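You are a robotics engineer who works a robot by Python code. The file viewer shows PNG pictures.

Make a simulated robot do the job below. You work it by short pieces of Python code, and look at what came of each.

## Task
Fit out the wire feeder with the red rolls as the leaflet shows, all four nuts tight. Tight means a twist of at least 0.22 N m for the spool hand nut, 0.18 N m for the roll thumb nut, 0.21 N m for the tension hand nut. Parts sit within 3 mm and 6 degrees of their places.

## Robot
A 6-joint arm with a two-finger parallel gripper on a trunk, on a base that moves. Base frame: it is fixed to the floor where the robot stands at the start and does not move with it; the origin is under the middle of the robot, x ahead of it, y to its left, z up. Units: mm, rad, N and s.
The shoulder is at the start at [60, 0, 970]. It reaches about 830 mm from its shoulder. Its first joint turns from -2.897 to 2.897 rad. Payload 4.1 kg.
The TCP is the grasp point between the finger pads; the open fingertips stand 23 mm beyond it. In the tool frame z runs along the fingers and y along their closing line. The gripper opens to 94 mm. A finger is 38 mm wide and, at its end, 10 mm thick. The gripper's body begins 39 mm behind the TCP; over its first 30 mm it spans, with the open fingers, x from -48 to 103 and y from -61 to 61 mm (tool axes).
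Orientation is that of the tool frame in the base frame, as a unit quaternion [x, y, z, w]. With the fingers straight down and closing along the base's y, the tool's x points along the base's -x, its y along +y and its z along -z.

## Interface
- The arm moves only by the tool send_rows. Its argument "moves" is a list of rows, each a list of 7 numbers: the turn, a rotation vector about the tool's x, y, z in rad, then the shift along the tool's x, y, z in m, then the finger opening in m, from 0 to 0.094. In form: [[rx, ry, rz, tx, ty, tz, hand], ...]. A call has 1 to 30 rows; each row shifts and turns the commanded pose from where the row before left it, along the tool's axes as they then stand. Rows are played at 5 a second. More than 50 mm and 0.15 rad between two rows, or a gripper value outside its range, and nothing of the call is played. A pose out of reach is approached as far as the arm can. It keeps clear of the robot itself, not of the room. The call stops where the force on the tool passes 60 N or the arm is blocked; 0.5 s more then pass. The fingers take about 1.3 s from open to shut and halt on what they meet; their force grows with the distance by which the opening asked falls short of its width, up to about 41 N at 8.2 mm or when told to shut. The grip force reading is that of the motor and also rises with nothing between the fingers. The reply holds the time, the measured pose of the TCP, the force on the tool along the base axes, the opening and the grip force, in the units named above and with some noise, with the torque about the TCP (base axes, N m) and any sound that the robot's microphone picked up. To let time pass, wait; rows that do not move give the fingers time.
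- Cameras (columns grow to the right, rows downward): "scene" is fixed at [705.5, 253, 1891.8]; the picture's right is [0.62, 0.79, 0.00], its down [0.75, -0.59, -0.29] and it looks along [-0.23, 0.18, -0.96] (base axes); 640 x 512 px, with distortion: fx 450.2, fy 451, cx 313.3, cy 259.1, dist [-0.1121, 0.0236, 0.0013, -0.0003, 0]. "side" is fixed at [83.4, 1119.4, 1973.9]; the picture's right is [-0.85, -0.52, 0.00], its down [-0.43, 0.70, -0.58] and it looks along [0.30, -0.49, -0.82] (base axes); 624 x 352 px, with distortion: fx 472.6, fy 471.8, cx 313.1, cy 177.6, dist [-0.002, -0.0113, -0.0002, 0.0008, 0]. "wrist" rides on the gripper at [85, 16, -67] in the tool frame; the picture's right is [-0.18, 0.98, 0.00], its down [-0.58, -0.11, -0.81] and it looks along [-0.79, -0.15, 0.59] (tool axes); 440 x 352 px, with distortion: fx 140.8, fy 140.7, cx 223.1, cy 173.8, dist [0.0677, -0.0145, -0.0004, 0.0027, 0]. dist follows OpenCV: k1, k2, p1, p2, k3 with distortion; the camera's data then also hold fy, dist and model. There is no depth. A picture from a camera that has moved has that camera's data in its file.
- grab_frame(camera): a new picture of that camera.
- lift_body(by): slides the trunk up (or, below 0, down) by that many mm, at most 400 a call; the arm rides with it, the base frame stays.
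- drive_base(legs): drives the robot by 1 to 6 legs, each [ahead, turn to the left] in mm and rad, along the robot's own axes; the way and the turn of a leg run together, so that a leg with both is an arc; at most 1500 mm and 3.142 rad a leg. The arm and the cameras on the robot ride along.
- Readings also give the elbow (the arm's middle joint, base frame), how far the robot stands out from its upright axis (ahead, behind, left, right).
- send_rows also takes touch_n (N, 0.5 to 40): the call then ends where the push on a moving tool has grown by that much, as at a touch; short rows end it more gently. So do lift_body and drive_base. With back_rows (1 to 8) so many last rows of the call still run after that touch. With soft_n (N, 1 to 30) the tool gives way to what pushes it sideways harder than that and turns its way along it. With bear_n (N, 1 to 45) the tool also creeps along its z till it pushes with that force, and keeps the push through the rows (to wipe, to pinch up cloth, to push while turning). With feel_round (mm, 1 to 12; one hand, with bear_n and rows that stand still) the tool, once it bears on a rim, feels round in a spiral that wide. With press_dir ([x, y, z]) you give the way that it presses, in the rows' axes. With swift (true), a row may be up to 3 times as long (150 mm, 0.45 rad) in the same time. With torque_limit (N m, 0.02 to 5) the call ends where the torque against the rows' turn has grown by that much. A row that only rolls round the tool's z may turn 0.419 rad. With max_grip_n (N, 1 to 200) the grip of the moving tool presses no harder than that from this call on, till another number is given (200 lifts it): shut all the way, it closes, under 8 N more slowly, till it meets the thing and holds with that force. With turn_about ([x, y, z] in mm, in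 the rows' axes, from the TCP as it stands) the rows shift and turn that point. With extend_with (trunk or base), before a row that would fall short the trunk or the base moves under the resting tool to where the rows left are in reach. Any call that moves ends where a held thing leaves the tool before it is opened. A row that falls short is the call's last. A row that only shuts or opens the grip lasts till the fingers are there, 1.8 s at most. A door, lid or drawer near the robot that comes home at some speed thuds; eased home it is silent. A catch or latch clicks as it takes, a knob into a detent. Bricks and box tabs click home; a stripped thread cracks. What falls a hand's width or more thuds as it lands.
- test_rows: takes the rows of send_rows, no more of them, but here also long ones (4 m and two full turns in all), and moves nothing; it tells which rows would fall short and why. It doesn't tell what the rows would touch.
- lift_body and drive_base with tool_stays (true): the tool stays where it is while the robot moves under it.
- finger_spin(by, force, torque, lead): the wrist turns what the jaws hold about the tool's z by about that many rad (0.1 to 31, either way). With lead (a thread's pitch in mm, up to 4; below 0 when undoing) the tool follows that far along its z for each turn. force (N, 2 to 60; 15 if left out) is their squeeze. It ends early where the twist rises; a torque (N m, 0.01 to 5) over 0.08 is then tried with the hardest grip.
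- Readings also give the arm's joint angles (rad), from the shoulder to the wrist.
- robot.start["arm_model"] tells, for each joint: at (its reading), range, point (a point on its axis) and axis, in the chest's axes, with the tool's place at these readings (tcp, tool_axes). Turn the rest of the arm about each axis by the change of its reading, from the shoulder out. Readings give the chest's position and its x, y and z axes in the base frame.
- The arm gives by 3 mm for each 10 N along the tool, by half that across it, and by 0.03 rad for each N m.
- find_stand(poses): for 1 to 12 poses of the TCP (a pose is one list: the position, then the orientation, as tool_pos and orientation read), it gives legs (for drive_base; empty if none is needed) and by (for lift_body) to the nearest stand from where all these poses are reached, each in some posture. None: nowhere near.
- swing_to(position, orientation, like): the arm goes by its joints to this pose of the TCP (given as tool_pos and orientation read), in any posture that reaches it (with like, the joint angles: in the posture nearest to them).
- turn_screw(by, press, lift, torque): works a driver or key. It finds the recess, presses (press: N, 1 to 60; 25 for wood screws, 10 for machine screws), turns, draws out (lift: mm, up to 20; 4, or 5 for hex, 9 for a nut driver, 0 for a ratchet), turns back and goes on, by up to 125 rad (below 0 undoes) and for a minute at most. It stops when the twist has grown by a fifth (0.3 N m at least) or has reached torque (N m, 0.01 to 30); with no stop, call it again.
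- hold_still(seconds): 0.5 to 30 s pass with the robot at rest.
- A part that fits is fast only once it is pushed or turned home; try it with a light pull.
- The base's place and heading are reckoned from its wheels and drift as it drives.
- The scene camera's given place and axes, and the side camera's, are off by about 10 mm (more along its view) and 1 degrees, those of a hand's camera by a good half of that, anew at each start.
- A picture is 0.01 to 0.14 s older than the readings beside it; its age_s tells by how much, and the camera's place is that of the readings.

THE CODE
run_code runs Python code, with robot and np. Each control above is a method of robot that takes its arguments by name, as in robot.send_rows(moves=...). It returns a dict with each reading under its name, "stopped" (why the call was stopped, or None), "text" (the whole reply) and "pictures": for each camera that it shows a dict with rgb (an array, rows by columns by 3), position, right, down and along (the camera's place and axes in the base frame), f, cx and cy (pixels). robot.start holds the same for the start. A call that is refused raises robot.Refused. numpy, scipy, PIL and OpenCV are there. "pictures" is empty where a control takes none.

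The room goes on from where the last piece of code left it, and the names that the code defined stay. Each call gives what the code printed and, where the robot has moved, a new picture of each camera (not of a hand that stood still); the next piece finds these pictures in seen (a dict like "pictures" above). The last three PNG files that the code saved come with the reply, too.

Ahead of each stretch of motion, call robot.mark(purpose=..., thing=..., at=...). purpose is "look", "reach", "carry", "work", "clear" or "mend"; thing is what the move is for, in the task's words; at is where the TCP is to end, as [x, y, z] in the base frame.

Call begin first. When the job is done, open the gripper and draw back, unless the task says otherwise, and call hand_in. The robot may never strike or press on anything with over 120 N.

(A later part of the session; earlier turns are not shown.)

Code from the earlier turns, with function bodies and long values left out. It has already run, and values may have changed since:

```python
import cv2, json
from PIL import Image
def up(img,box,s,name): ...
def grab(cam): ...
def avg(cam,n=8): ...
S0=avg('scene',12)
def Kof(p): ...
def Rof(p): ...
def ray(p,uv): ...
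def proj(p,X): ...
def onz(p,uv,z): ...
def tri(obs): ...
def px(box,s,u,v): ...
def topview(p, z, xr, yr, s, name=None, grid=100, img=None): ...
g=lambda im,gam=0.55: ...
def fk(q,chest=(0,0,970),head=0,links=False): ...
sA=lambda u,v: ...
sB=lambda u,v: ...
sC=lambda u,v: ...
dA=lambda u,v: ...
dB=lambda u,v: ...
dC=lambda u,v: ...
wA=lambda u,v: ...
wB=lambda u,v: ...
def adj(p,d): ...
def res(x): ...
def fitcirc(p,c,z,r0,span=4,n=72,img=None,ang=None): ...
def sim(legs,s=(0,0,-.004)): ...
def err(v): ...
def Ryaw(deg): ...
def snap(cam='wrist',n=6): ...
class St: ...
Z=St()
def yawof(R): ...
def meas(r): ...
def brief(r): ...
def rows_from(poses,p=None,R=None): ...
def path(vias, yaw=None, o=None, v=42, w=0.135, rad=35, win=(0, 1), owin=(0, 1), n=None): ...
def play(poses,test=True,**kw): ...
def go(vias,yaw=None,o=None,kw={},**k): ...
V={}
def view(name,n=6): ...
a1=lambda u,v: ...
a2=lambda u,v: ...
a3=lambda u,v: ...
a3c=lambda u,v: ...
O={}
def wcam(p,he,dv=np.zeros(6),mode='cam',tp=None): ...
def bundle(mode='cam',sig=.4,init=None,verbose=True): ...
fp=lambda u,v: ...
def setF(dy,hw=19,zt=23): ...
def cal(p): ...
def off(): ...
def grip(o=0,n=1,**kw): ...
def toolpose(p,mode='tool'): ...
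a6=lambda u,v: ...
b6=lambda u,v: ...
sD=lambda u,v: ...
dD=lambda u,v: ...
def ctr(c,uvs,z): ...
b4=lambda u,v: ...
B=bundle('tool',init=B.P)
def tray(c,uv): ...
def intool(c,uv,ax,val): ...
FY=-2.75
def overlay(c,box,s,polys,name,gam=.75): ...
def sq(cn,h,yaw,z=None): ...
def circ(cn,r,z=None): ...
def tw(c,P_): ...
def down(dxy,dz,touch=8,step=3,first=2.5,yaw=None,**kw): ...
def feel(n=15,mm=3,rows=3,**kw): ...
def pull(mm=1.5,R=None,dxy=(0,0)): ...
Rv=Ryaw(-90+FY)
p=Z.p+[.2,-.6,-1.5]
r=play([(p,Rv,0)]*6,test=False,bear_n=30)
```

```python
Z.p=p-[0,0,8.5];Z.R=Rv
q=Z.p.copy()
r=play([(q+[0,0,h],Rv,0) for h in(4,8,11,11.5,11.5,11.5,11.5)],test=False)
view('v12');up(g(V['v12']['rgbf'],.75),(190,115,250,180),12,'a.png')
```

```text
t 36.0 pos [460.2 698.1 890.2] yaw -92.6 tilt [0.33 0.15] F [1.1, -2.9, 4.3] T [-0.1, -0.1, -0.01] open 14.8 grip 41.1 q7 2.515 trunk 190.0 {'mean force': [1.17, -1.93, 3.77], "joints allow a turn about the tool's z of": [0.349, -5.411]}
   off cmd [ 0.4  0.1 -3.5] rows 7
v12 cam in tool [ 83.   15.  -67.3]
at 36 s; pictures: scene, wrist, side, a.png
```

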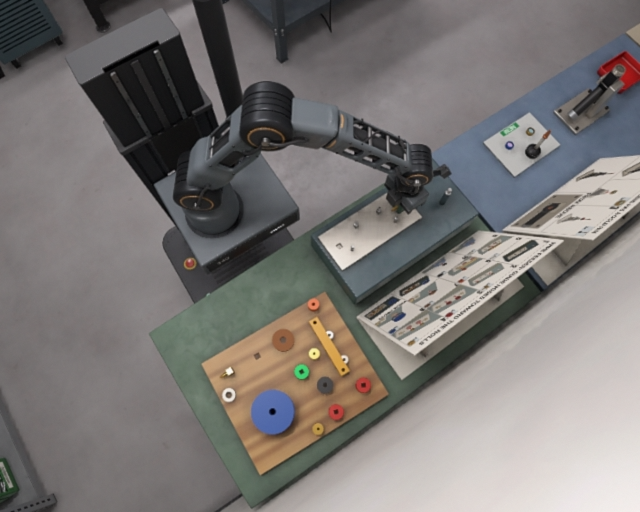

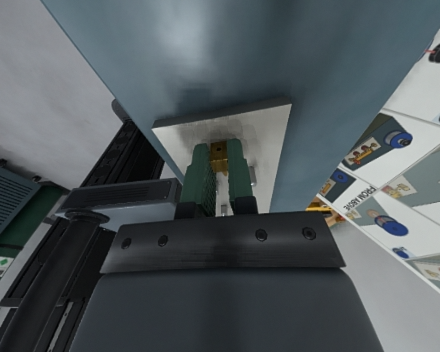

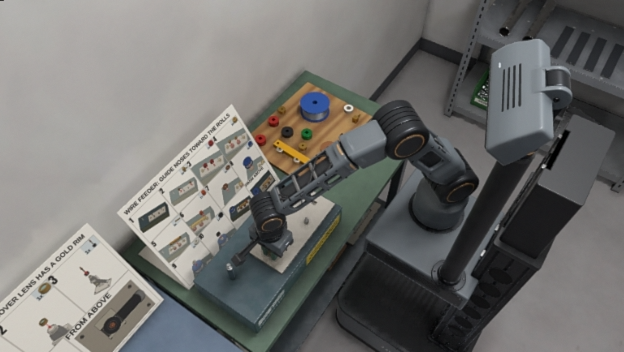

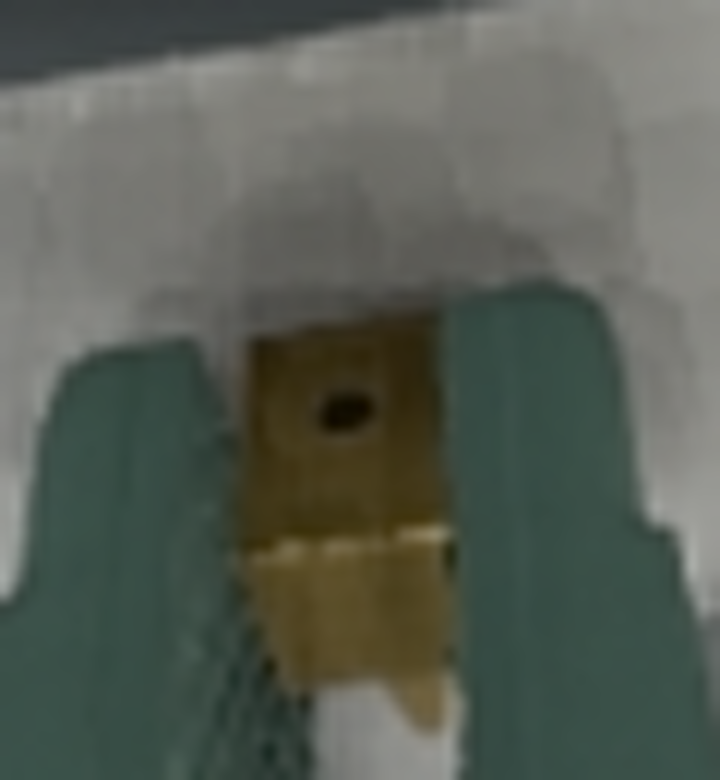

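```python
r=pull(4.5)
view('v13');up(g(V['v13']['rgbf'],.75),(190,115,250,180),12,'a.png')
```

```text
t 36.9 pos [459.5 697.8 893.1] yaw -92.6 tilt [0.01 0.32] F [-0.5, -1.0, -0.8] T [-0.06, 0.01, 0.0] open 14.8 grip 40.4 q7 2.51 trunk 190.0 {'mean force': [0.44, -0.57, -0.86], "joints allow a turn about the tool's z of": [0.349, -5.411]}
   off cmd [-0.3 -0.2 -5.1] rows 4
v13 cam in tool [ 84.4  16.  -66.7]
at 37 s; pictures: scene, wrist, side, a.png
```

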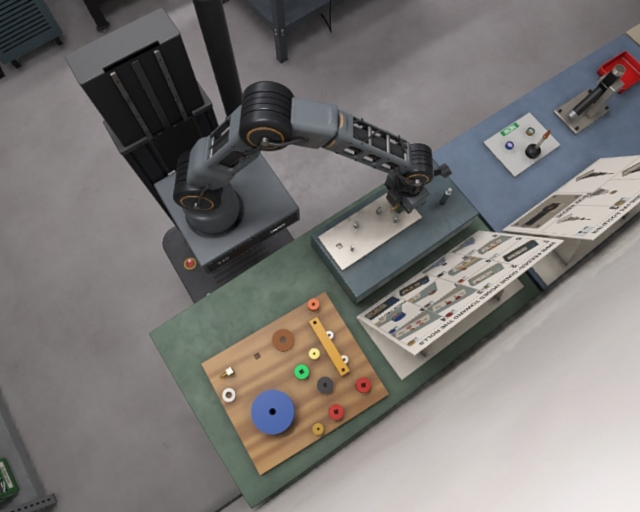

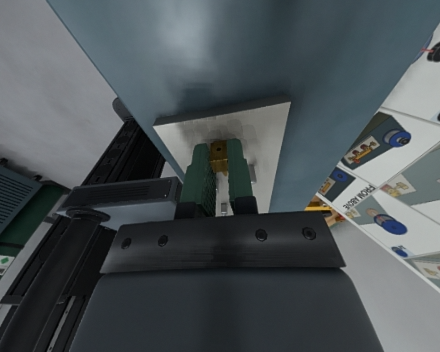

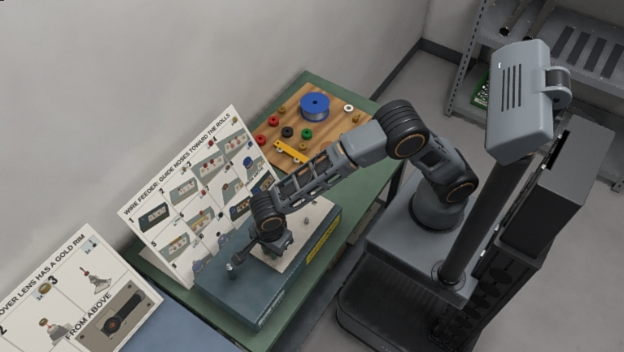

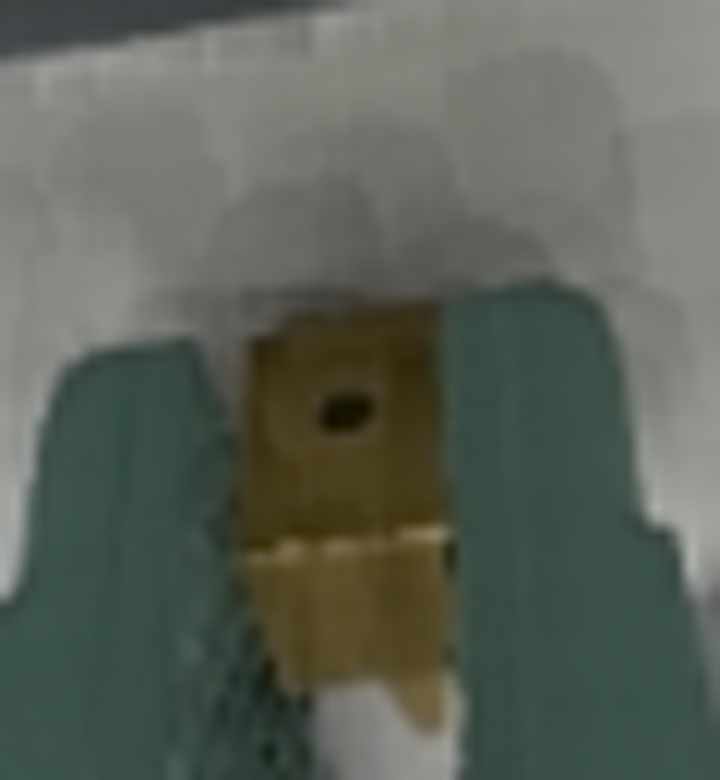

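```python
Z.p=meas(Z.r)[0]
r=play([(Z.p-[0,0,2.5],Rv,0),(Z.p-[0,0,4.5],Rv,0),(Z.p-[0,0,4.5],Rv,0)],test=False)
robot.mark(purpose='clear',thing='first wire guide',at=[460,698,945])
grip(34)
view('v14');up(g(V['v14']['rgbf'],.75),(180,110,260,190),10,'a.png')
ims=[];G=B.P['g1']
for k,im in(('v3',V['v3']),('v2',V['v2']),('S',S0)):
    ims.append(topview(B.c[k],G[2],(G[0]-25,G[0]+25),(G[1]-40,G[1]+25),8,grid=10,img=g(im['rgbf'],.8)))
Image.fromarray(np.hstack(ims)).save('b.png')
```

```text
t 37.7 pos [458.9 697.7 890. ] yaw -92.6 tilt [0.17 0.32] F [0.1, -1.2, 4.6] T [-0.07, -0.03, 0.01] open 14.8 grip 41.5 q7 2.513 trunk 190.0 {"joints allow a turn about the tool's z of": [0.349, -5.411]}
   off cmd [-0.6 -0.1  1.4] rows 3
t 38.9 pos [458.9 698.  889.9] yaw -92.6 tilt [0.01 0.32] F [0.3, 0.1, 0.3] T [-0.01, 0.03, -0.02] open 33.7 grip 0.0 q7 2.512 trunk 190.0 {'mean force': [0.24, -0.56, 0.03], "joints allow a turn about the tool's z of": [0.349, -5.411]}
   off cmd [-0.6  0.2  1.3] rows 1
v14 cam in tool [ 83.7  15.7 -67.1]
at 39 s; pictures: scene, wrist, side, a.png, b.png
```

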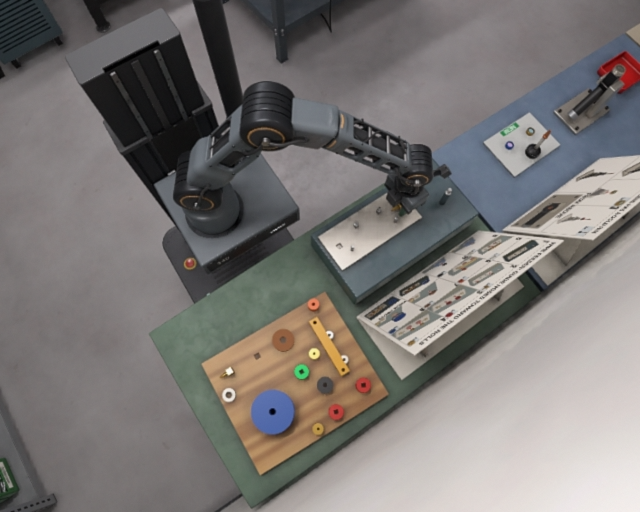

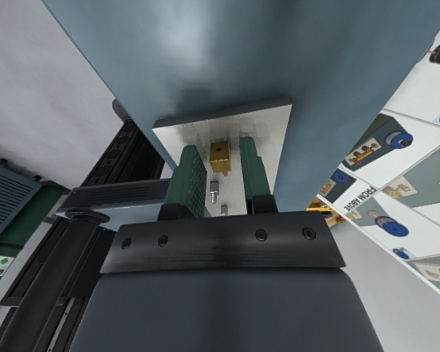

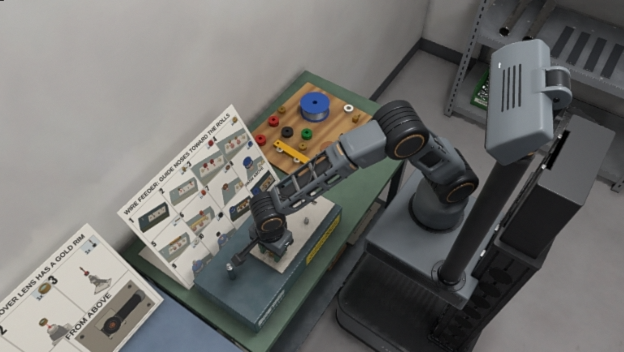

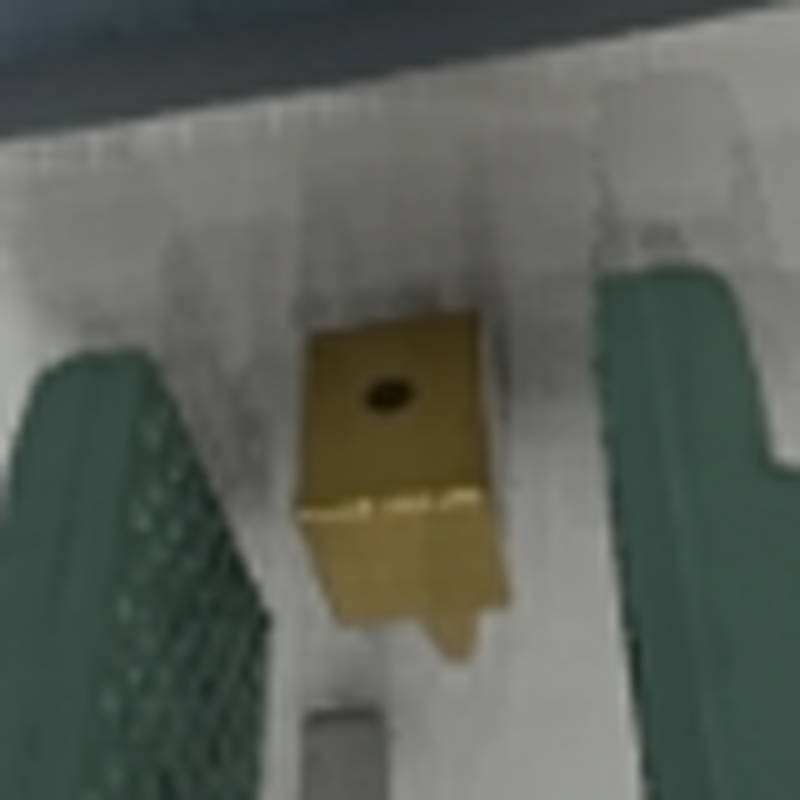

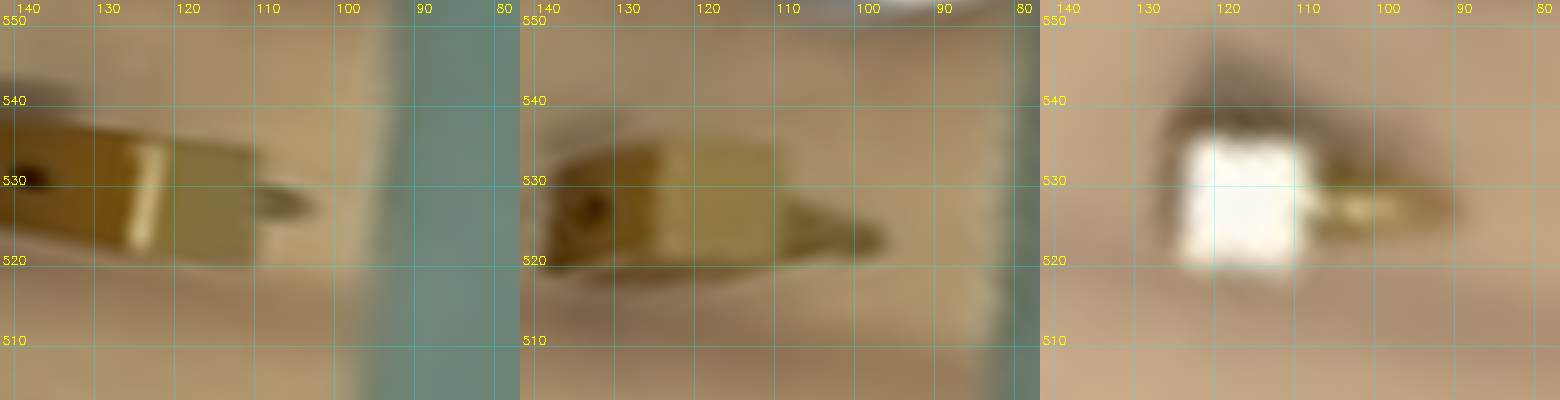

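```python
G=B.P['g1']
robot.mark(purpose='reach',thing='second wire guide',at=[float(G[0]),float(G[1]),806])
go([[Z.p[0],Z.p[1],945],[490,420,940],[G[0],G[1]+20,880],[G[0],G[1],830]],yaw=-94.5,o=34,rad=40)
view('v15');c=cal(V['v15'])
topview(c,G[2],(G[0]-25,G[0]+25),(G[1]-30,G[1]+25),12,'b.png',grid=5,img=g(c['rgbf'],.8));print(c['T_p'],G)
```

```text
t 42.9 pos [529.1 114.9 827.2] yaw -94.6 tilt [0.02 0.49] F [-0.5, 0.3, 0.2] T [0.0, -0.01, -0.02] open 33.7 grip 0.1 q7 1.141 trunk 190.0 {"joints allow a turn about the tool's z of": [1.745, -4.014]}
   off cmd [ 0.9 -1.8 -2.8] rows 18
v15 cam in tool [ 84.   16.3 -68.3]
[529.1 114.9 827.2] [528.224707   116.71691336 795.10344758]
at 43 s; pictures: scene, wrist, side, b.png
```

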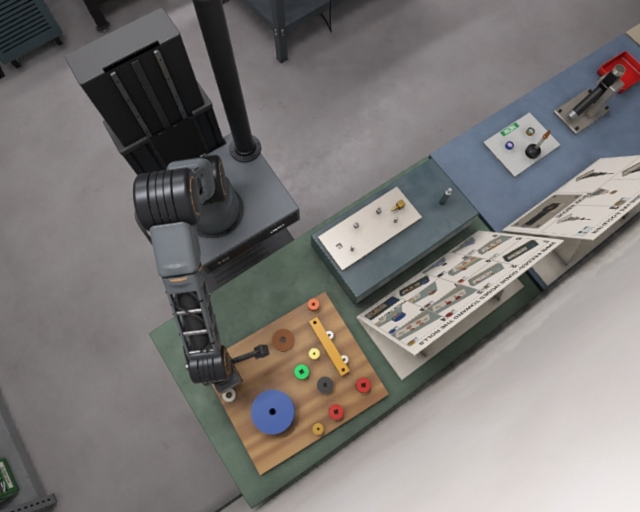

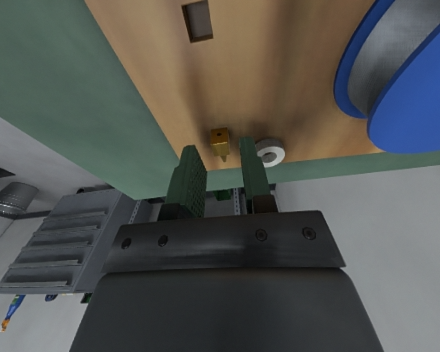

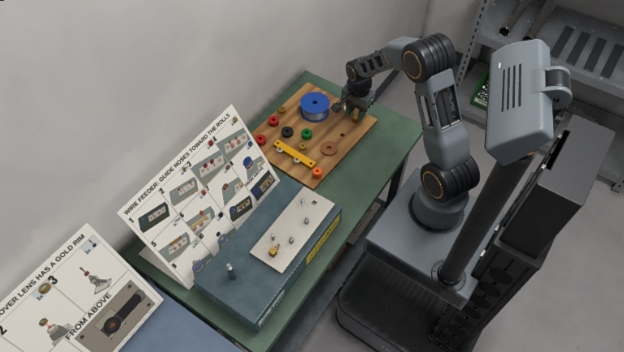

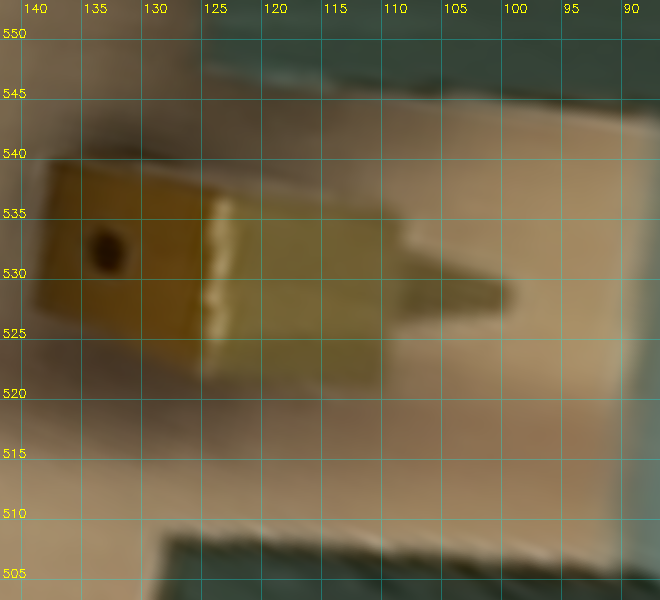

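```python
d=np.array([529.0,116.2,806.6])-meas(Z.r)[0]
go([Z.p+d],yaw=-95.5,v=12)
grip(0)
view('v16')
SR=B.P['sockR']
robot.mark(purpose='carry',thing='second wire guide',at=[float(SR[0]),float(SR[1]),890])
go([Z.p+[0,0,75],[495,330,945],[SR[0],SR[1]-30,945],[SR[0],SR[1],925]],yaw=90+FY,rad=45,win=(.08,.97),w=.147,v=42)
view('v17');up(g(V['v17']['rgbf'],.9),(140,50,320,220),6,'a.png');up(g(V['v17']['rgbf'],.75),(195,105,245,180),14,'b.png')
```

```text
t 43.8 pos [528.7 116.9 806.5] yaw -95.3 tilt [0.01 0.32] F [-0.8, -0.6, -0.1] T [0.03, -0.03, -0.02] open 33.7 grip 0.2 q7 1.161 trunk 190.0 {"joints allow a turn about the tool's z of": [1.745, -4.189]}
   off cmd [ 0.6 -1.1 -2.9] rows 2
t 44.7 pos [528.5 116.9 806.6] yaw -95.3 tilt [0.01 0.32] F [-1.1, 0.0, -1.0] T [0.05, 0.01, 0.0] open 15.3 grip 41.1 q7 1.159 trunk 190.0 {'mean force': [-0.16, 0.01, -0.03], "joints allow a turn about the tool's z of": [1.745, -4.189]}
   off cmd [ 0.4 -1.1 -2.8] rows 1
v16 cam in tool [ 83.7  16.9 -66.6]
t 50.6 pos [452.4 510.6 923.2] yaw 86.9 tilt [ 0.32 -0.01] F [-0.2, 0.0, -0.7] T [-0.01, -0.02, 0.0] open 15.3 grip 40.9 q7 -0.941 trunk 190.0 {"joints allow a turn about the tool's z of": [3.84, -1.92]}
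   off cmd [ 1.   1.4 -1.8] rows 27
v17 cam in tool [ 84.9  17.9 -67.8]
at 51 s; pictures: scene, wrist, side, a.png, b.png
```

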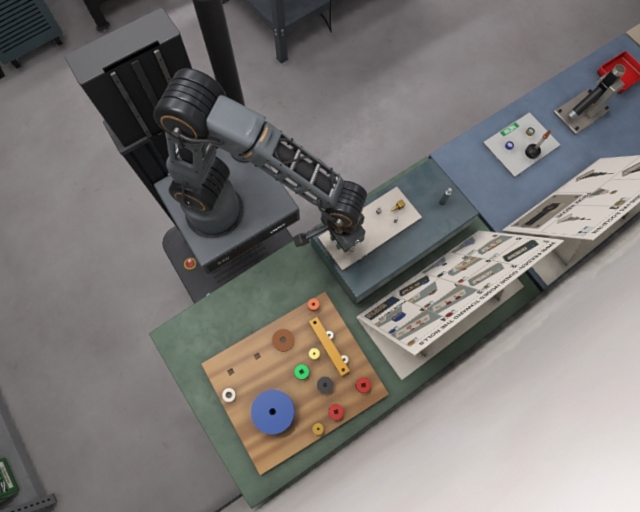

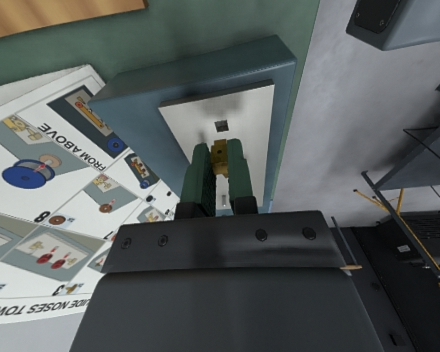

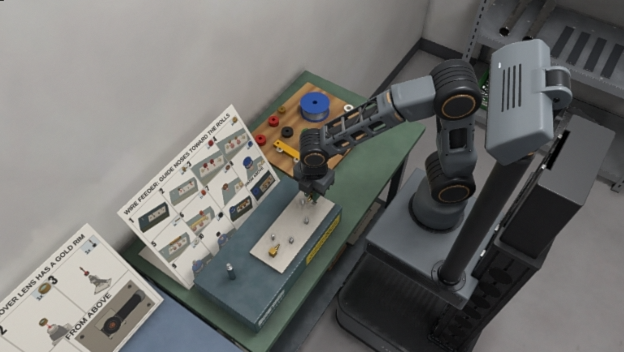

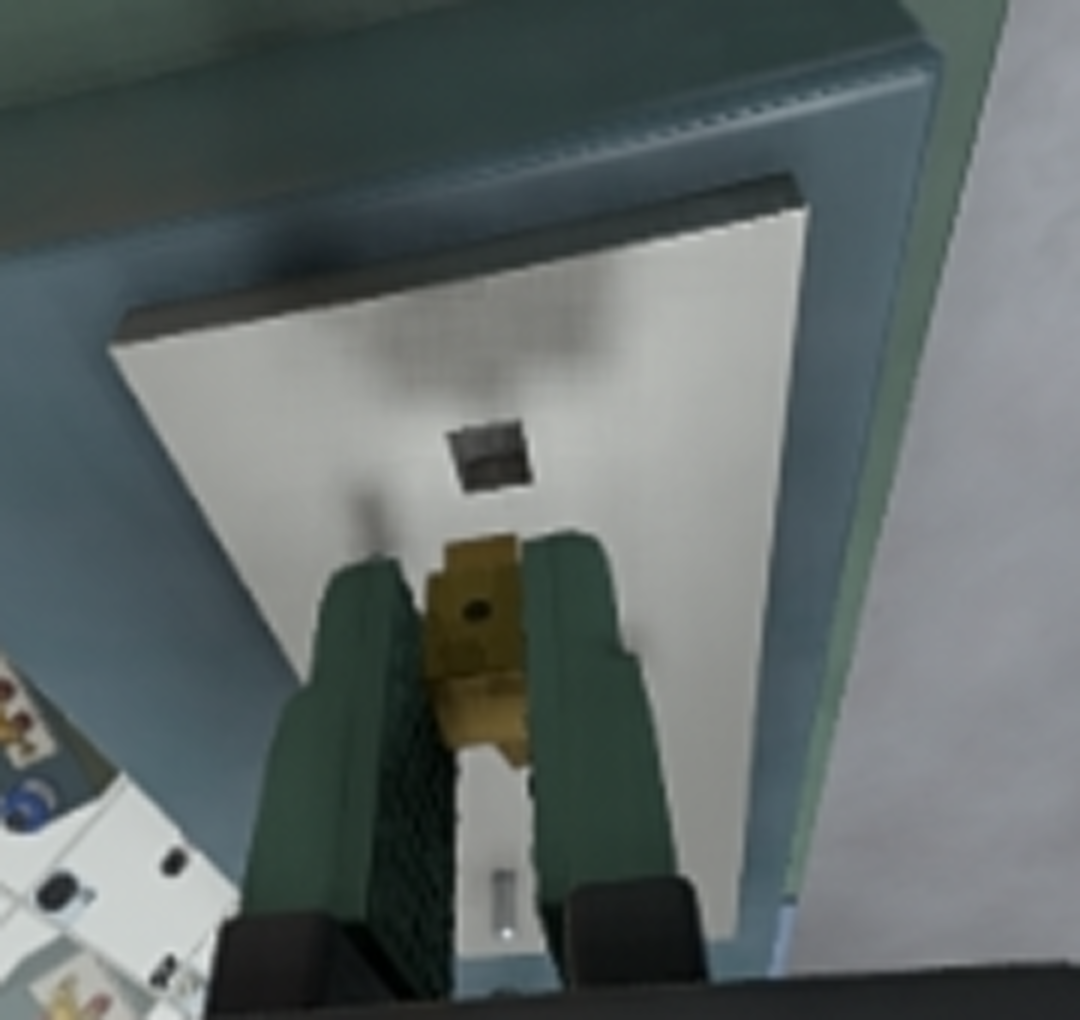

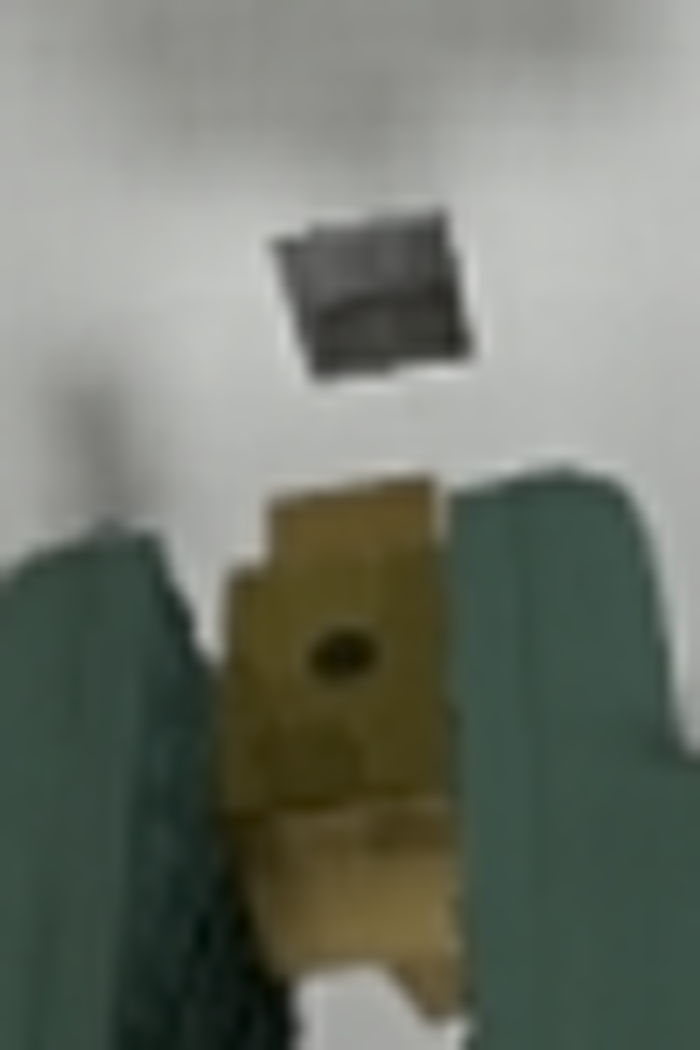

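```python
a17=lambda u,v:px((140,50),6,u,v)
sc17=[a6(270,239),a6(446,207),a6(474,359),a6(310,384)]
O['sockR']['v17']=ctr(cal(V['v17']),sc17,856);O['plate4']['v17']=a17(109,349);O['plate1']['v17']=a17(809,206);O['plate2']['v17']=a17(738,938)
def corner(p,uv,w=3):
    gr=cv2.cvtColor(p['rgbf'].astype(np.float32),cv2.COLOR_RGB2GRAY);gr=cv2.resize(gr,None,fx=3,fy=3,interpolation=cv2.INTER_CUBIC)
    q=np.float32([[(np.array(uv)+.5)*3-.5]]);q=cv2.cornerSubPix(gr,q,(w*3,w*3),(2,2),(3,50,.001));return (q[0,0]+.5)/3-.5
for v in('v7','v14'):
    for n in('plate2','plate3'):
        u0=proj(cal(V[v]),B.P[n])[0];O[n][v]=corner(V[v],u0,4);print(v,n,u0.round(1),O[n][v].round(1))
for v,ns in(('v6',('plate2','plate3')),('v17',('plate1','plate4'))):
    for n in ns: print(v,n,np.round(O[n][v],1),corner(V[v],O[n][v],4).round(1))
G=B.P['g1'];O['g1']['v15']=proj(cal(V['v15']),[529.0,116.6,G[2]])[0]
B=bundle('tool',init=B.P,sig=.5);HE=B.he
for n in('sockL','sockR','plate1','plate2','plate3','plate4','spT','g1','g2','bd1'):print(n,B.P[n].round(1),B.sd[n].round(1))
c=cal(V['v17']);print(onz(c,sc17,B.P['sockR'][2]).round(1),onz(c,sc17,B.P['sockR'][2]).mean(0))
print('peg1',intool(cal(V['v6']),[a6(260,460),a6(430,436)],2,42).round(1).tolist(),'peg2',intool(c,[a6(270,497),a6(435,476)],2,42).round(1).tolist())
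print('top2',intool(c,[a6(222,822),a6(455,795),a6(283,978)],2,11.6).round(1).tolist())
```

```text
v7 plate2 [156.9 116.5] [156.1 116.8]
v7 plate3 [291.1  90.6] [288.8  91.1]
v14 plate2 [153.  128.6] [151.2 128.6]
v14 plate3 [294.4 103.8] [291.8 103.8]
v6 plate2 [159.2  99.4] [159.4  99.5]
v6 plate3 [271.   75.8] [270.7  75.9]
v17 plate1 [274.4  83.9] [274.   84.2]
v17 plate4 [157.8 107.8] [157.4 107.4]
tool cost 49.1 he [ 4.7948  1.3998  5.0066 -0.0106 -0.0011 -0.0082] sd [0.3337 0.304  0.3861 0.0017 0.0016 0.0017]
   v0 [-2.0777 -4.4626 -0.1728 -0.0005  0.0014 -0.0064]
   v1 [ 0.0458 -0.152   0.0283 -0.0003 -0.0002  0.0004]
   v14 [ 0.5792 -0.2173  0.0684 -0.     -0.0002 -0.0001]
   v15 [-0.3017  0.0709  0.0032  0.      0.0001  0.    ]
   v17 [-0.2569 -0.16   -0.2025  0.      0.0001 -0.0001]
   v2 [ 0.088   0.425   0.2365  0.0001 -0.0002  0.0003]
   v3 [ 0.5832 -0.3888  0.0012 -0.     -0.0006 -0.001 ]
   v4 [-0.293   0.2159 -0.2084  0.0001  0.0005  0.0007]
   v6 [-0.7855 -0.002  -0.198  -0.0005  0.0003  0.0002]
   v7 [ 0.3094  0.2565  0.3609  0.0002 -0.0002 -0.0001]
   S med 0.14 []
   D med 0.14 [('leafTR', np.float64(0.8)), ('leafBR', np.float64(1.8)), ('benchFR', np.float64(1.2)), ('benchBR', np.float64(1.4))]
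   v0 med 0.27 [('benchBR', np.float64(0.9))]
   v1 med 0.11 [('leafBR', np.float64(0.8))]
   v14 med 0.04 []
   v15 med 0.06 []
   v17 med 0.04 []
   v2 med 0.15 []
   v3 med 0.25 [('benchFR', np.float64(0.7))]
   v4 med 0.04 []
   v6 med 0.19 []
   v7 med 0.10 []
sockL [459.9 698.7 856.3] [0.5 0.5 0.6]
sockR [451.4 509.4 856.3] [0.4 0.5 0.6]
plate1 [400.4 482.1 856.3] [0.5 0.4 0.6]
plate2 [411.6 731.1 856.3] [0.6 0.4 0.6]
plate3 [516.  726.5 856.3] [0.5 0.4 0.6]
plate4 [504.3 477.6 856.3] [0.5 0.4 0.6]
spT [515.2 800.2 918.3] [0.9 0.8 1.4]
g1 [528.7 116.8 795.2] [0.4 0.6 0.7]
g2 [536.6 191.  795.2] [0.4 0.5 0.7]
bd1 [468.2  67.8 772.9] [0.5 0.8 0.9]
[[458.  503.  856.3]
 [445.  503.5 856.3]
 [445.6 516.6 856.3]
 [458.5 515.9 856.3]] [451.78568081 509.76913109 856.32790775]
peg1 [[7.6, -5.6, 42.0], [7.5, 5.7, 42.0]] peg2 [[4.5, -5.6, 42.0], [4.2, 5.5, 42.0]]
top2 [[7.0, -7.0, 11.6], [6.8, 6.4, 11.6], [-8.4, -7.0, 11.6]]
at 51 s; pictures: none, as the robot has not moved
```

```python
go([Z.p+[-.9,-2.0,902.5-923.2]],yaw=90+FY+.2,v=12)
view('v18');c=cal(V['v18']);SR=B.P['sockR']
pg=tw(c,[-1.2,0,42]);print('peg',pg,'sock',SR)
for n in('plate1','plate4'):
    u=corner(c,proj(c,B.P[n])[0],4);print(n,(onz(c,u,856.3)[0]-B.P[n]).round(1))
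overlay(c,(190,115,250,180),14,[(sq(SR,6.5,FY),(255,0,0)),(tw(c,sq([-1.2,0,42],5.6,0)),(0,255,255))],'b.png');
```

```text
t 51.4 pos [451.6 509.6 902. ] yaw 87.4 tilt [ 0.32 -0.01] F [0.1, -0.7, -0.6] T [0.0, -0.01, 0.0] open 15.3 grip 41.2 q7 -0.951 trunk 190.0 {"joints allow a turn about the tool's z of": [3.84, -1.92]}
   off cmd [ 1.1  2.4 -2.3] rows 2
v18 cam in tool [ 86.8  15.9 -67.1]
peg [451.83693477 510.81775265 860.0011793 ] sock [451.39944603 509.43953081 856.32790775]
plate1 [ 0.6  1.  -0. ]
plate4 [0.8 0.8 0. ]
at 51 s; pictures: scene, wrist, side, b.png
```

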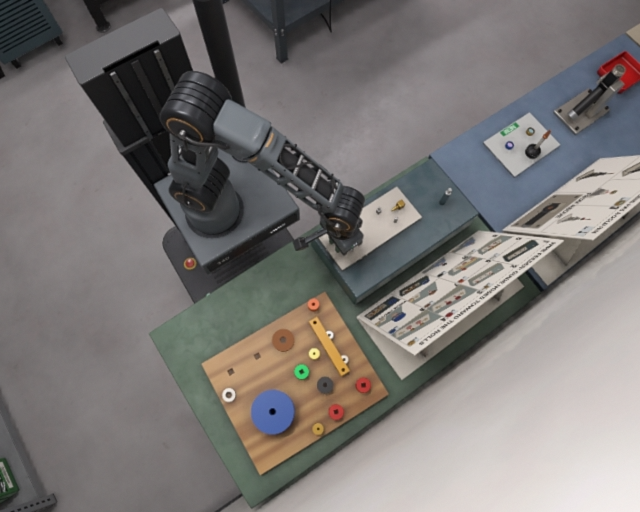

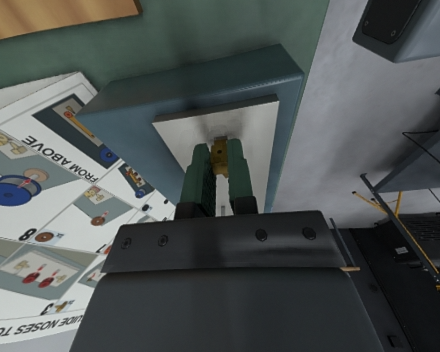

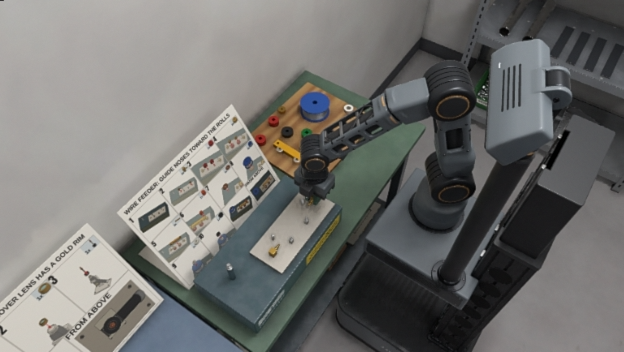

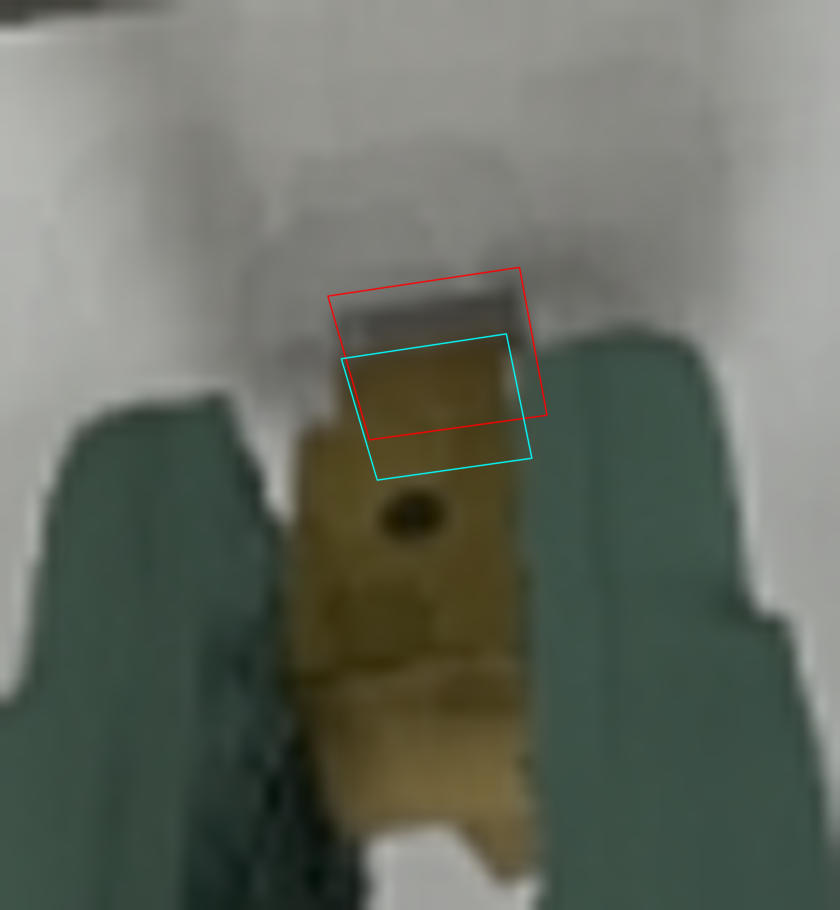

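```python
robot.mark(purpose='work',thing='second wire guide',at=[451.5,509,890])
o_=off()
r=down((0,-.1),21,touch=12,step=3)
view('v19');up(g(V['v19']['rgbf'],.75),(190,115,250,180),12,'a.png')
```

```text
t 53.6 pos [450.8 508.1 890.3] yaw 87.4 tilt [0.09 0.57] F [-0.2, 3.5, 0.1] T [0.13, 0.02, 0.03] open 15.3 grip 41.0 q7 -0.965 trunk 190.0 {'stopped': "stopped in row 8: the force on the tool changed by as much as was asked; the commanded pose now lies on the row's line, as far along as the tool got", "joints allow a turn about the tool's z of": [3.84, -1.92], 'stopped in row 8': "the force on the tool changed by as much as was asked; the commanded pose now lies on the row's line, as far along as the tool got"}
   off cmd [0. 0. 0.] rows 8
v19 cam in tool [ 84.9  16.3 -67.2]
at 54 s; pictures: scene, wrist, side, a.png
```

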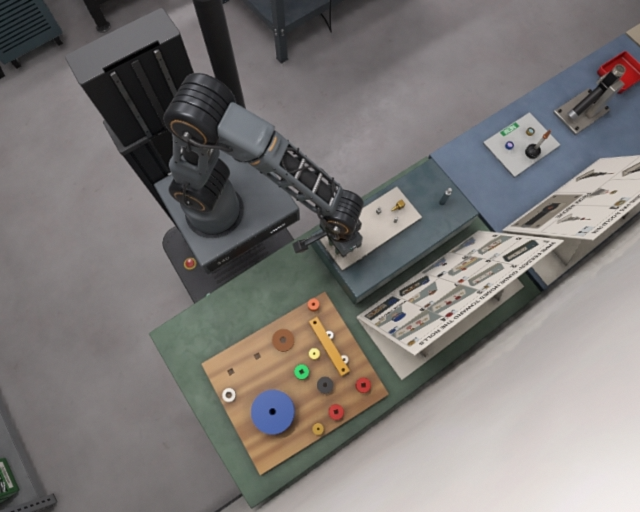

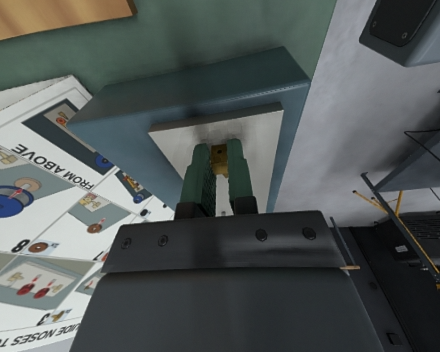

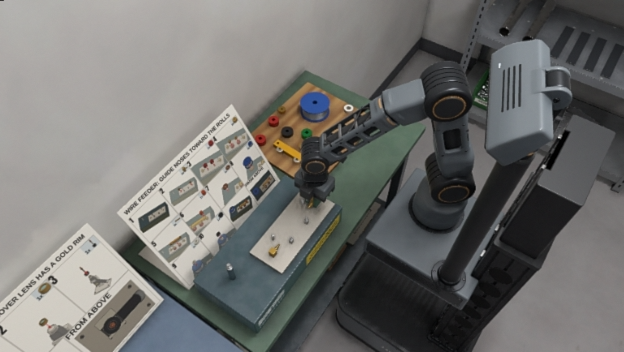

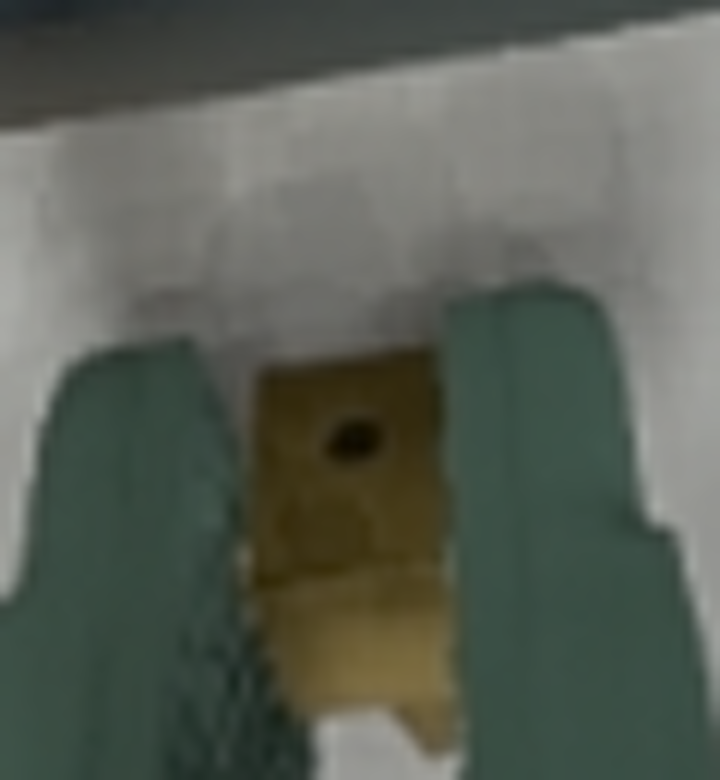

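```python
robot.mark(purpose='clear',thing='second wire guide',at=[451,508,935])
Z.R=Ryaw(87.4) if False else Z.R
grip(25)
view('v20',4)
go([Z.p+[0,0,25],Z.p+[4,-8,48]],o=64,owin=(.45,1),rad=15,v=25)
view('v21',8);up(g(V['v21']['rgbf'],.9),(140,70,320,220),7,'a.png')
up(g(V['v14']['rgbf'],.9),(190,165,250,220),14,'b.png')
```

```text
t 54.4 pos [450.5 505.5 890.5] yaw 87.4 tilt [-0.08  0.24] F [0.2, -0.5, -0.1] T [-0.02, -0.01, 0.01] open 24.7 grip 0.0 q7 -0.965 trunk 190.0 {'mean force': [0.14, 2.13, -0.46], "joints allow a turn about the tool's z of": [3.84, -1.92]}
   off cmd [-0.3 -2.6  0.2] rows 1
v20 cam in tool [ 85.2  14.7 -67.8]
t 55.5 pos [456.2 498.3 938.5] yaw 87.4 tilt [-0.01 -0.49] F [0.1, -0.9, 0.1] T [-0.02, 0.02, 0.0] open 63.9 grip 0.0 q7 -0.979 trunk 190.0 {"joints allow a turn about the tool's z of": [3.84, -1.92]}
   off cmd [ 1.4 -1.8  0.2] rows 4
v21 cam in tool [ 84.8  17.1 -65.3]
at 56 s; pictures: scene, wrist, side, a.png, b.png
```

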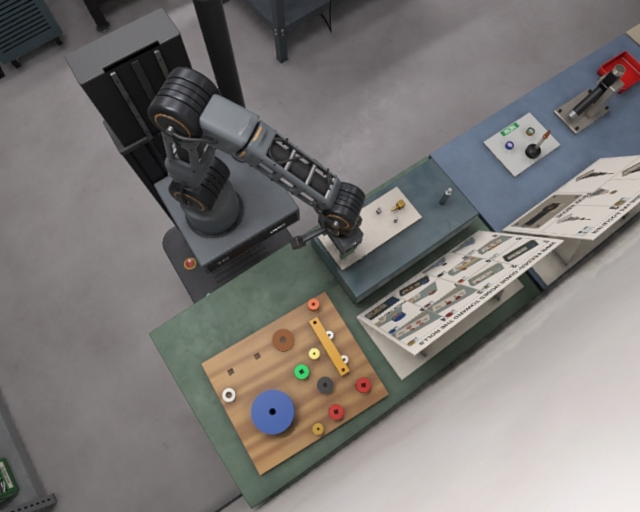

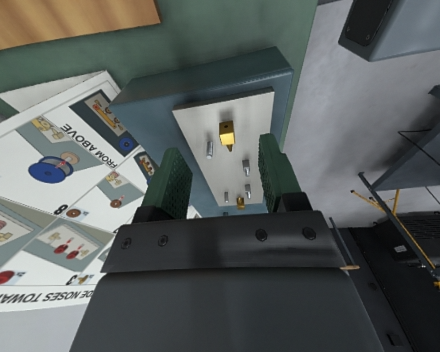

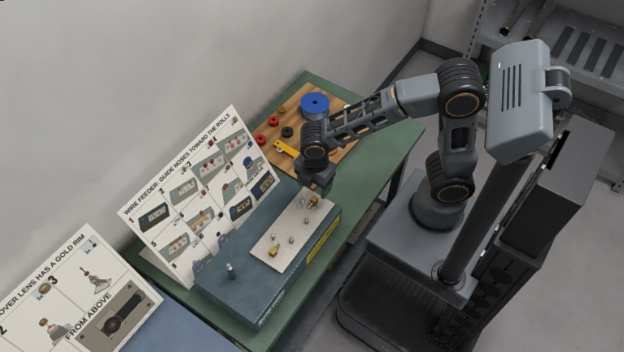

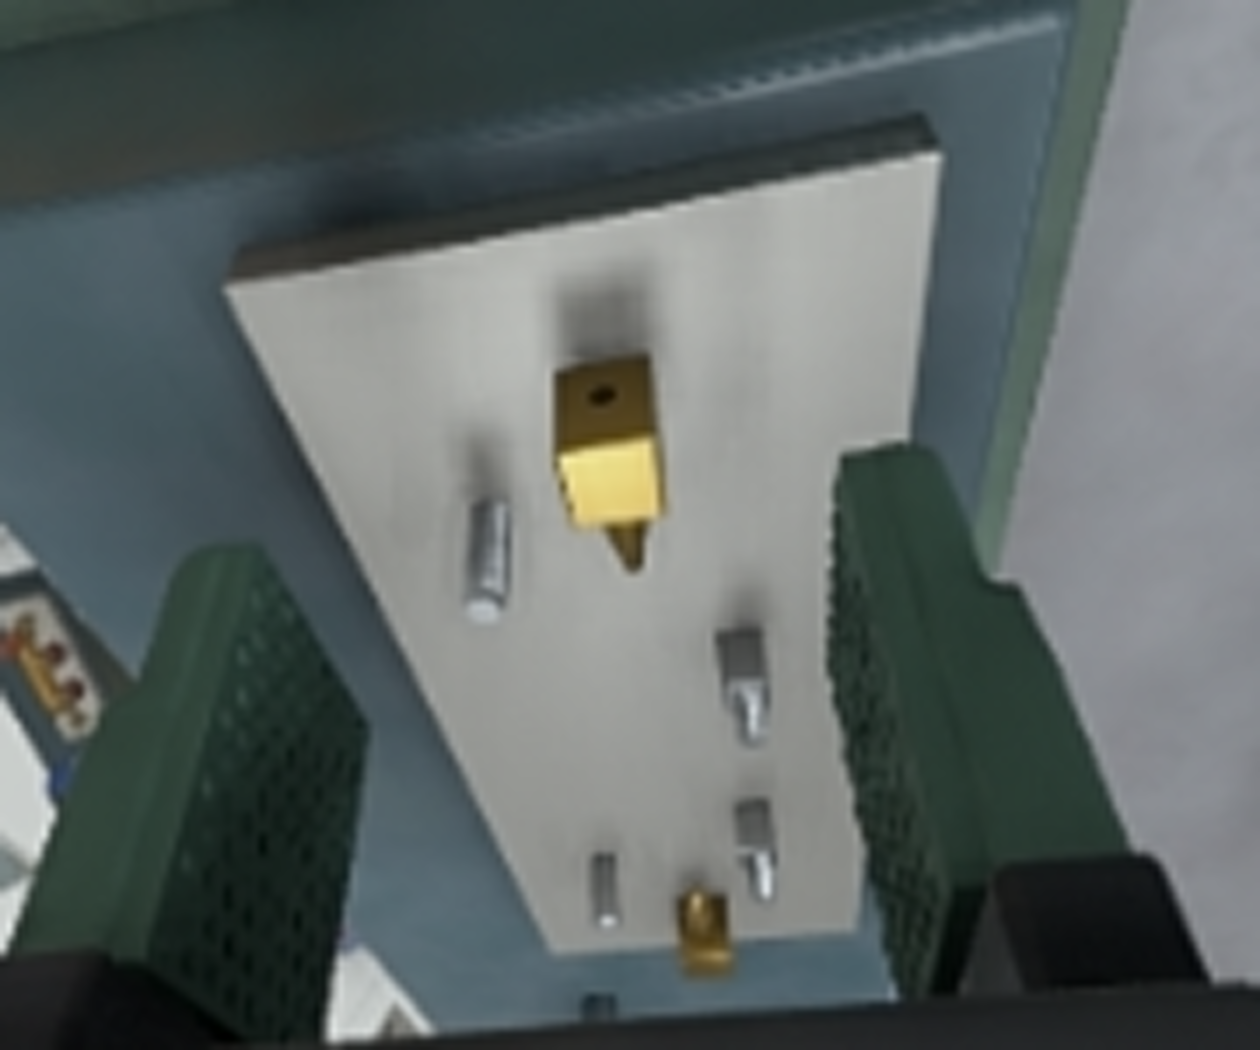

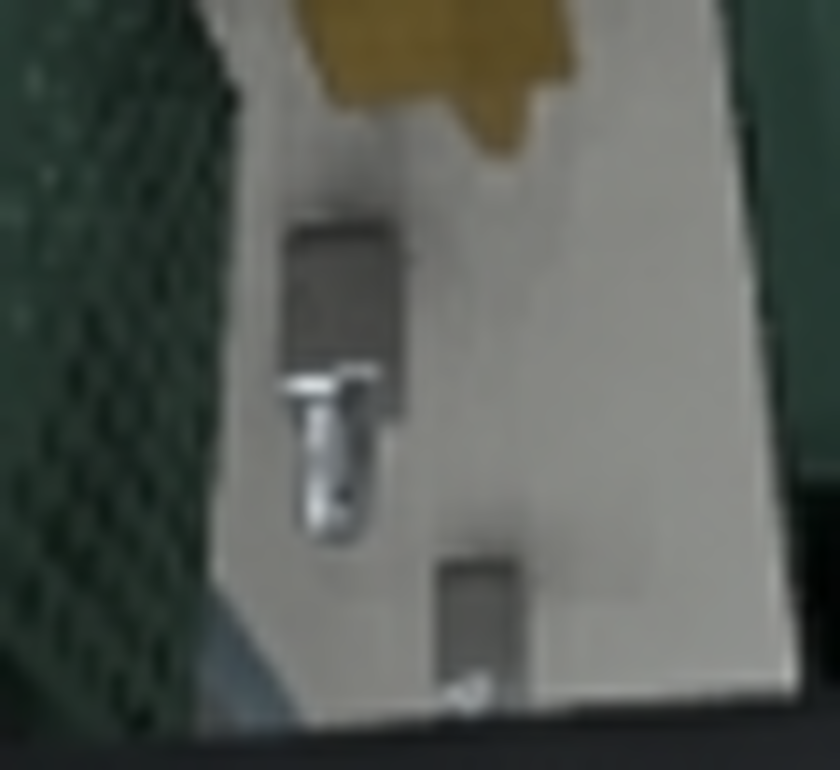

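```python
up(g(V['v21']['rgbf'],.9),(195,130,270,215),13,'a.png')
up(g(V['v7']['rgbf'],.9),(210,145,270,220),13,'b.png')
ims=[]
for n in('redA','redB'):
    G=B.P[n];row=[]
    for k,im in(('S',S0),('v2',V['v2']),('v1',V['v1'])):
        row.append(topview(B.c[k],G[2],(G[0]-22,G[0]+22),(G[1]-22,G[1]+22),10,grid=10,img=g(im['rgbf'],.7))[:440,:440])
    ims.append(np.hstack(row))
Image.fromarray(np.vstack(ims)).save('c.png');print(B.P['redA'],B.P['redB'])
```

```text
[757.52105588 265.31130379 793.09730231] [748.13199071 355.36816499 793.05883777]
at 56 s; pictures: a.png, b.png, c.png
```

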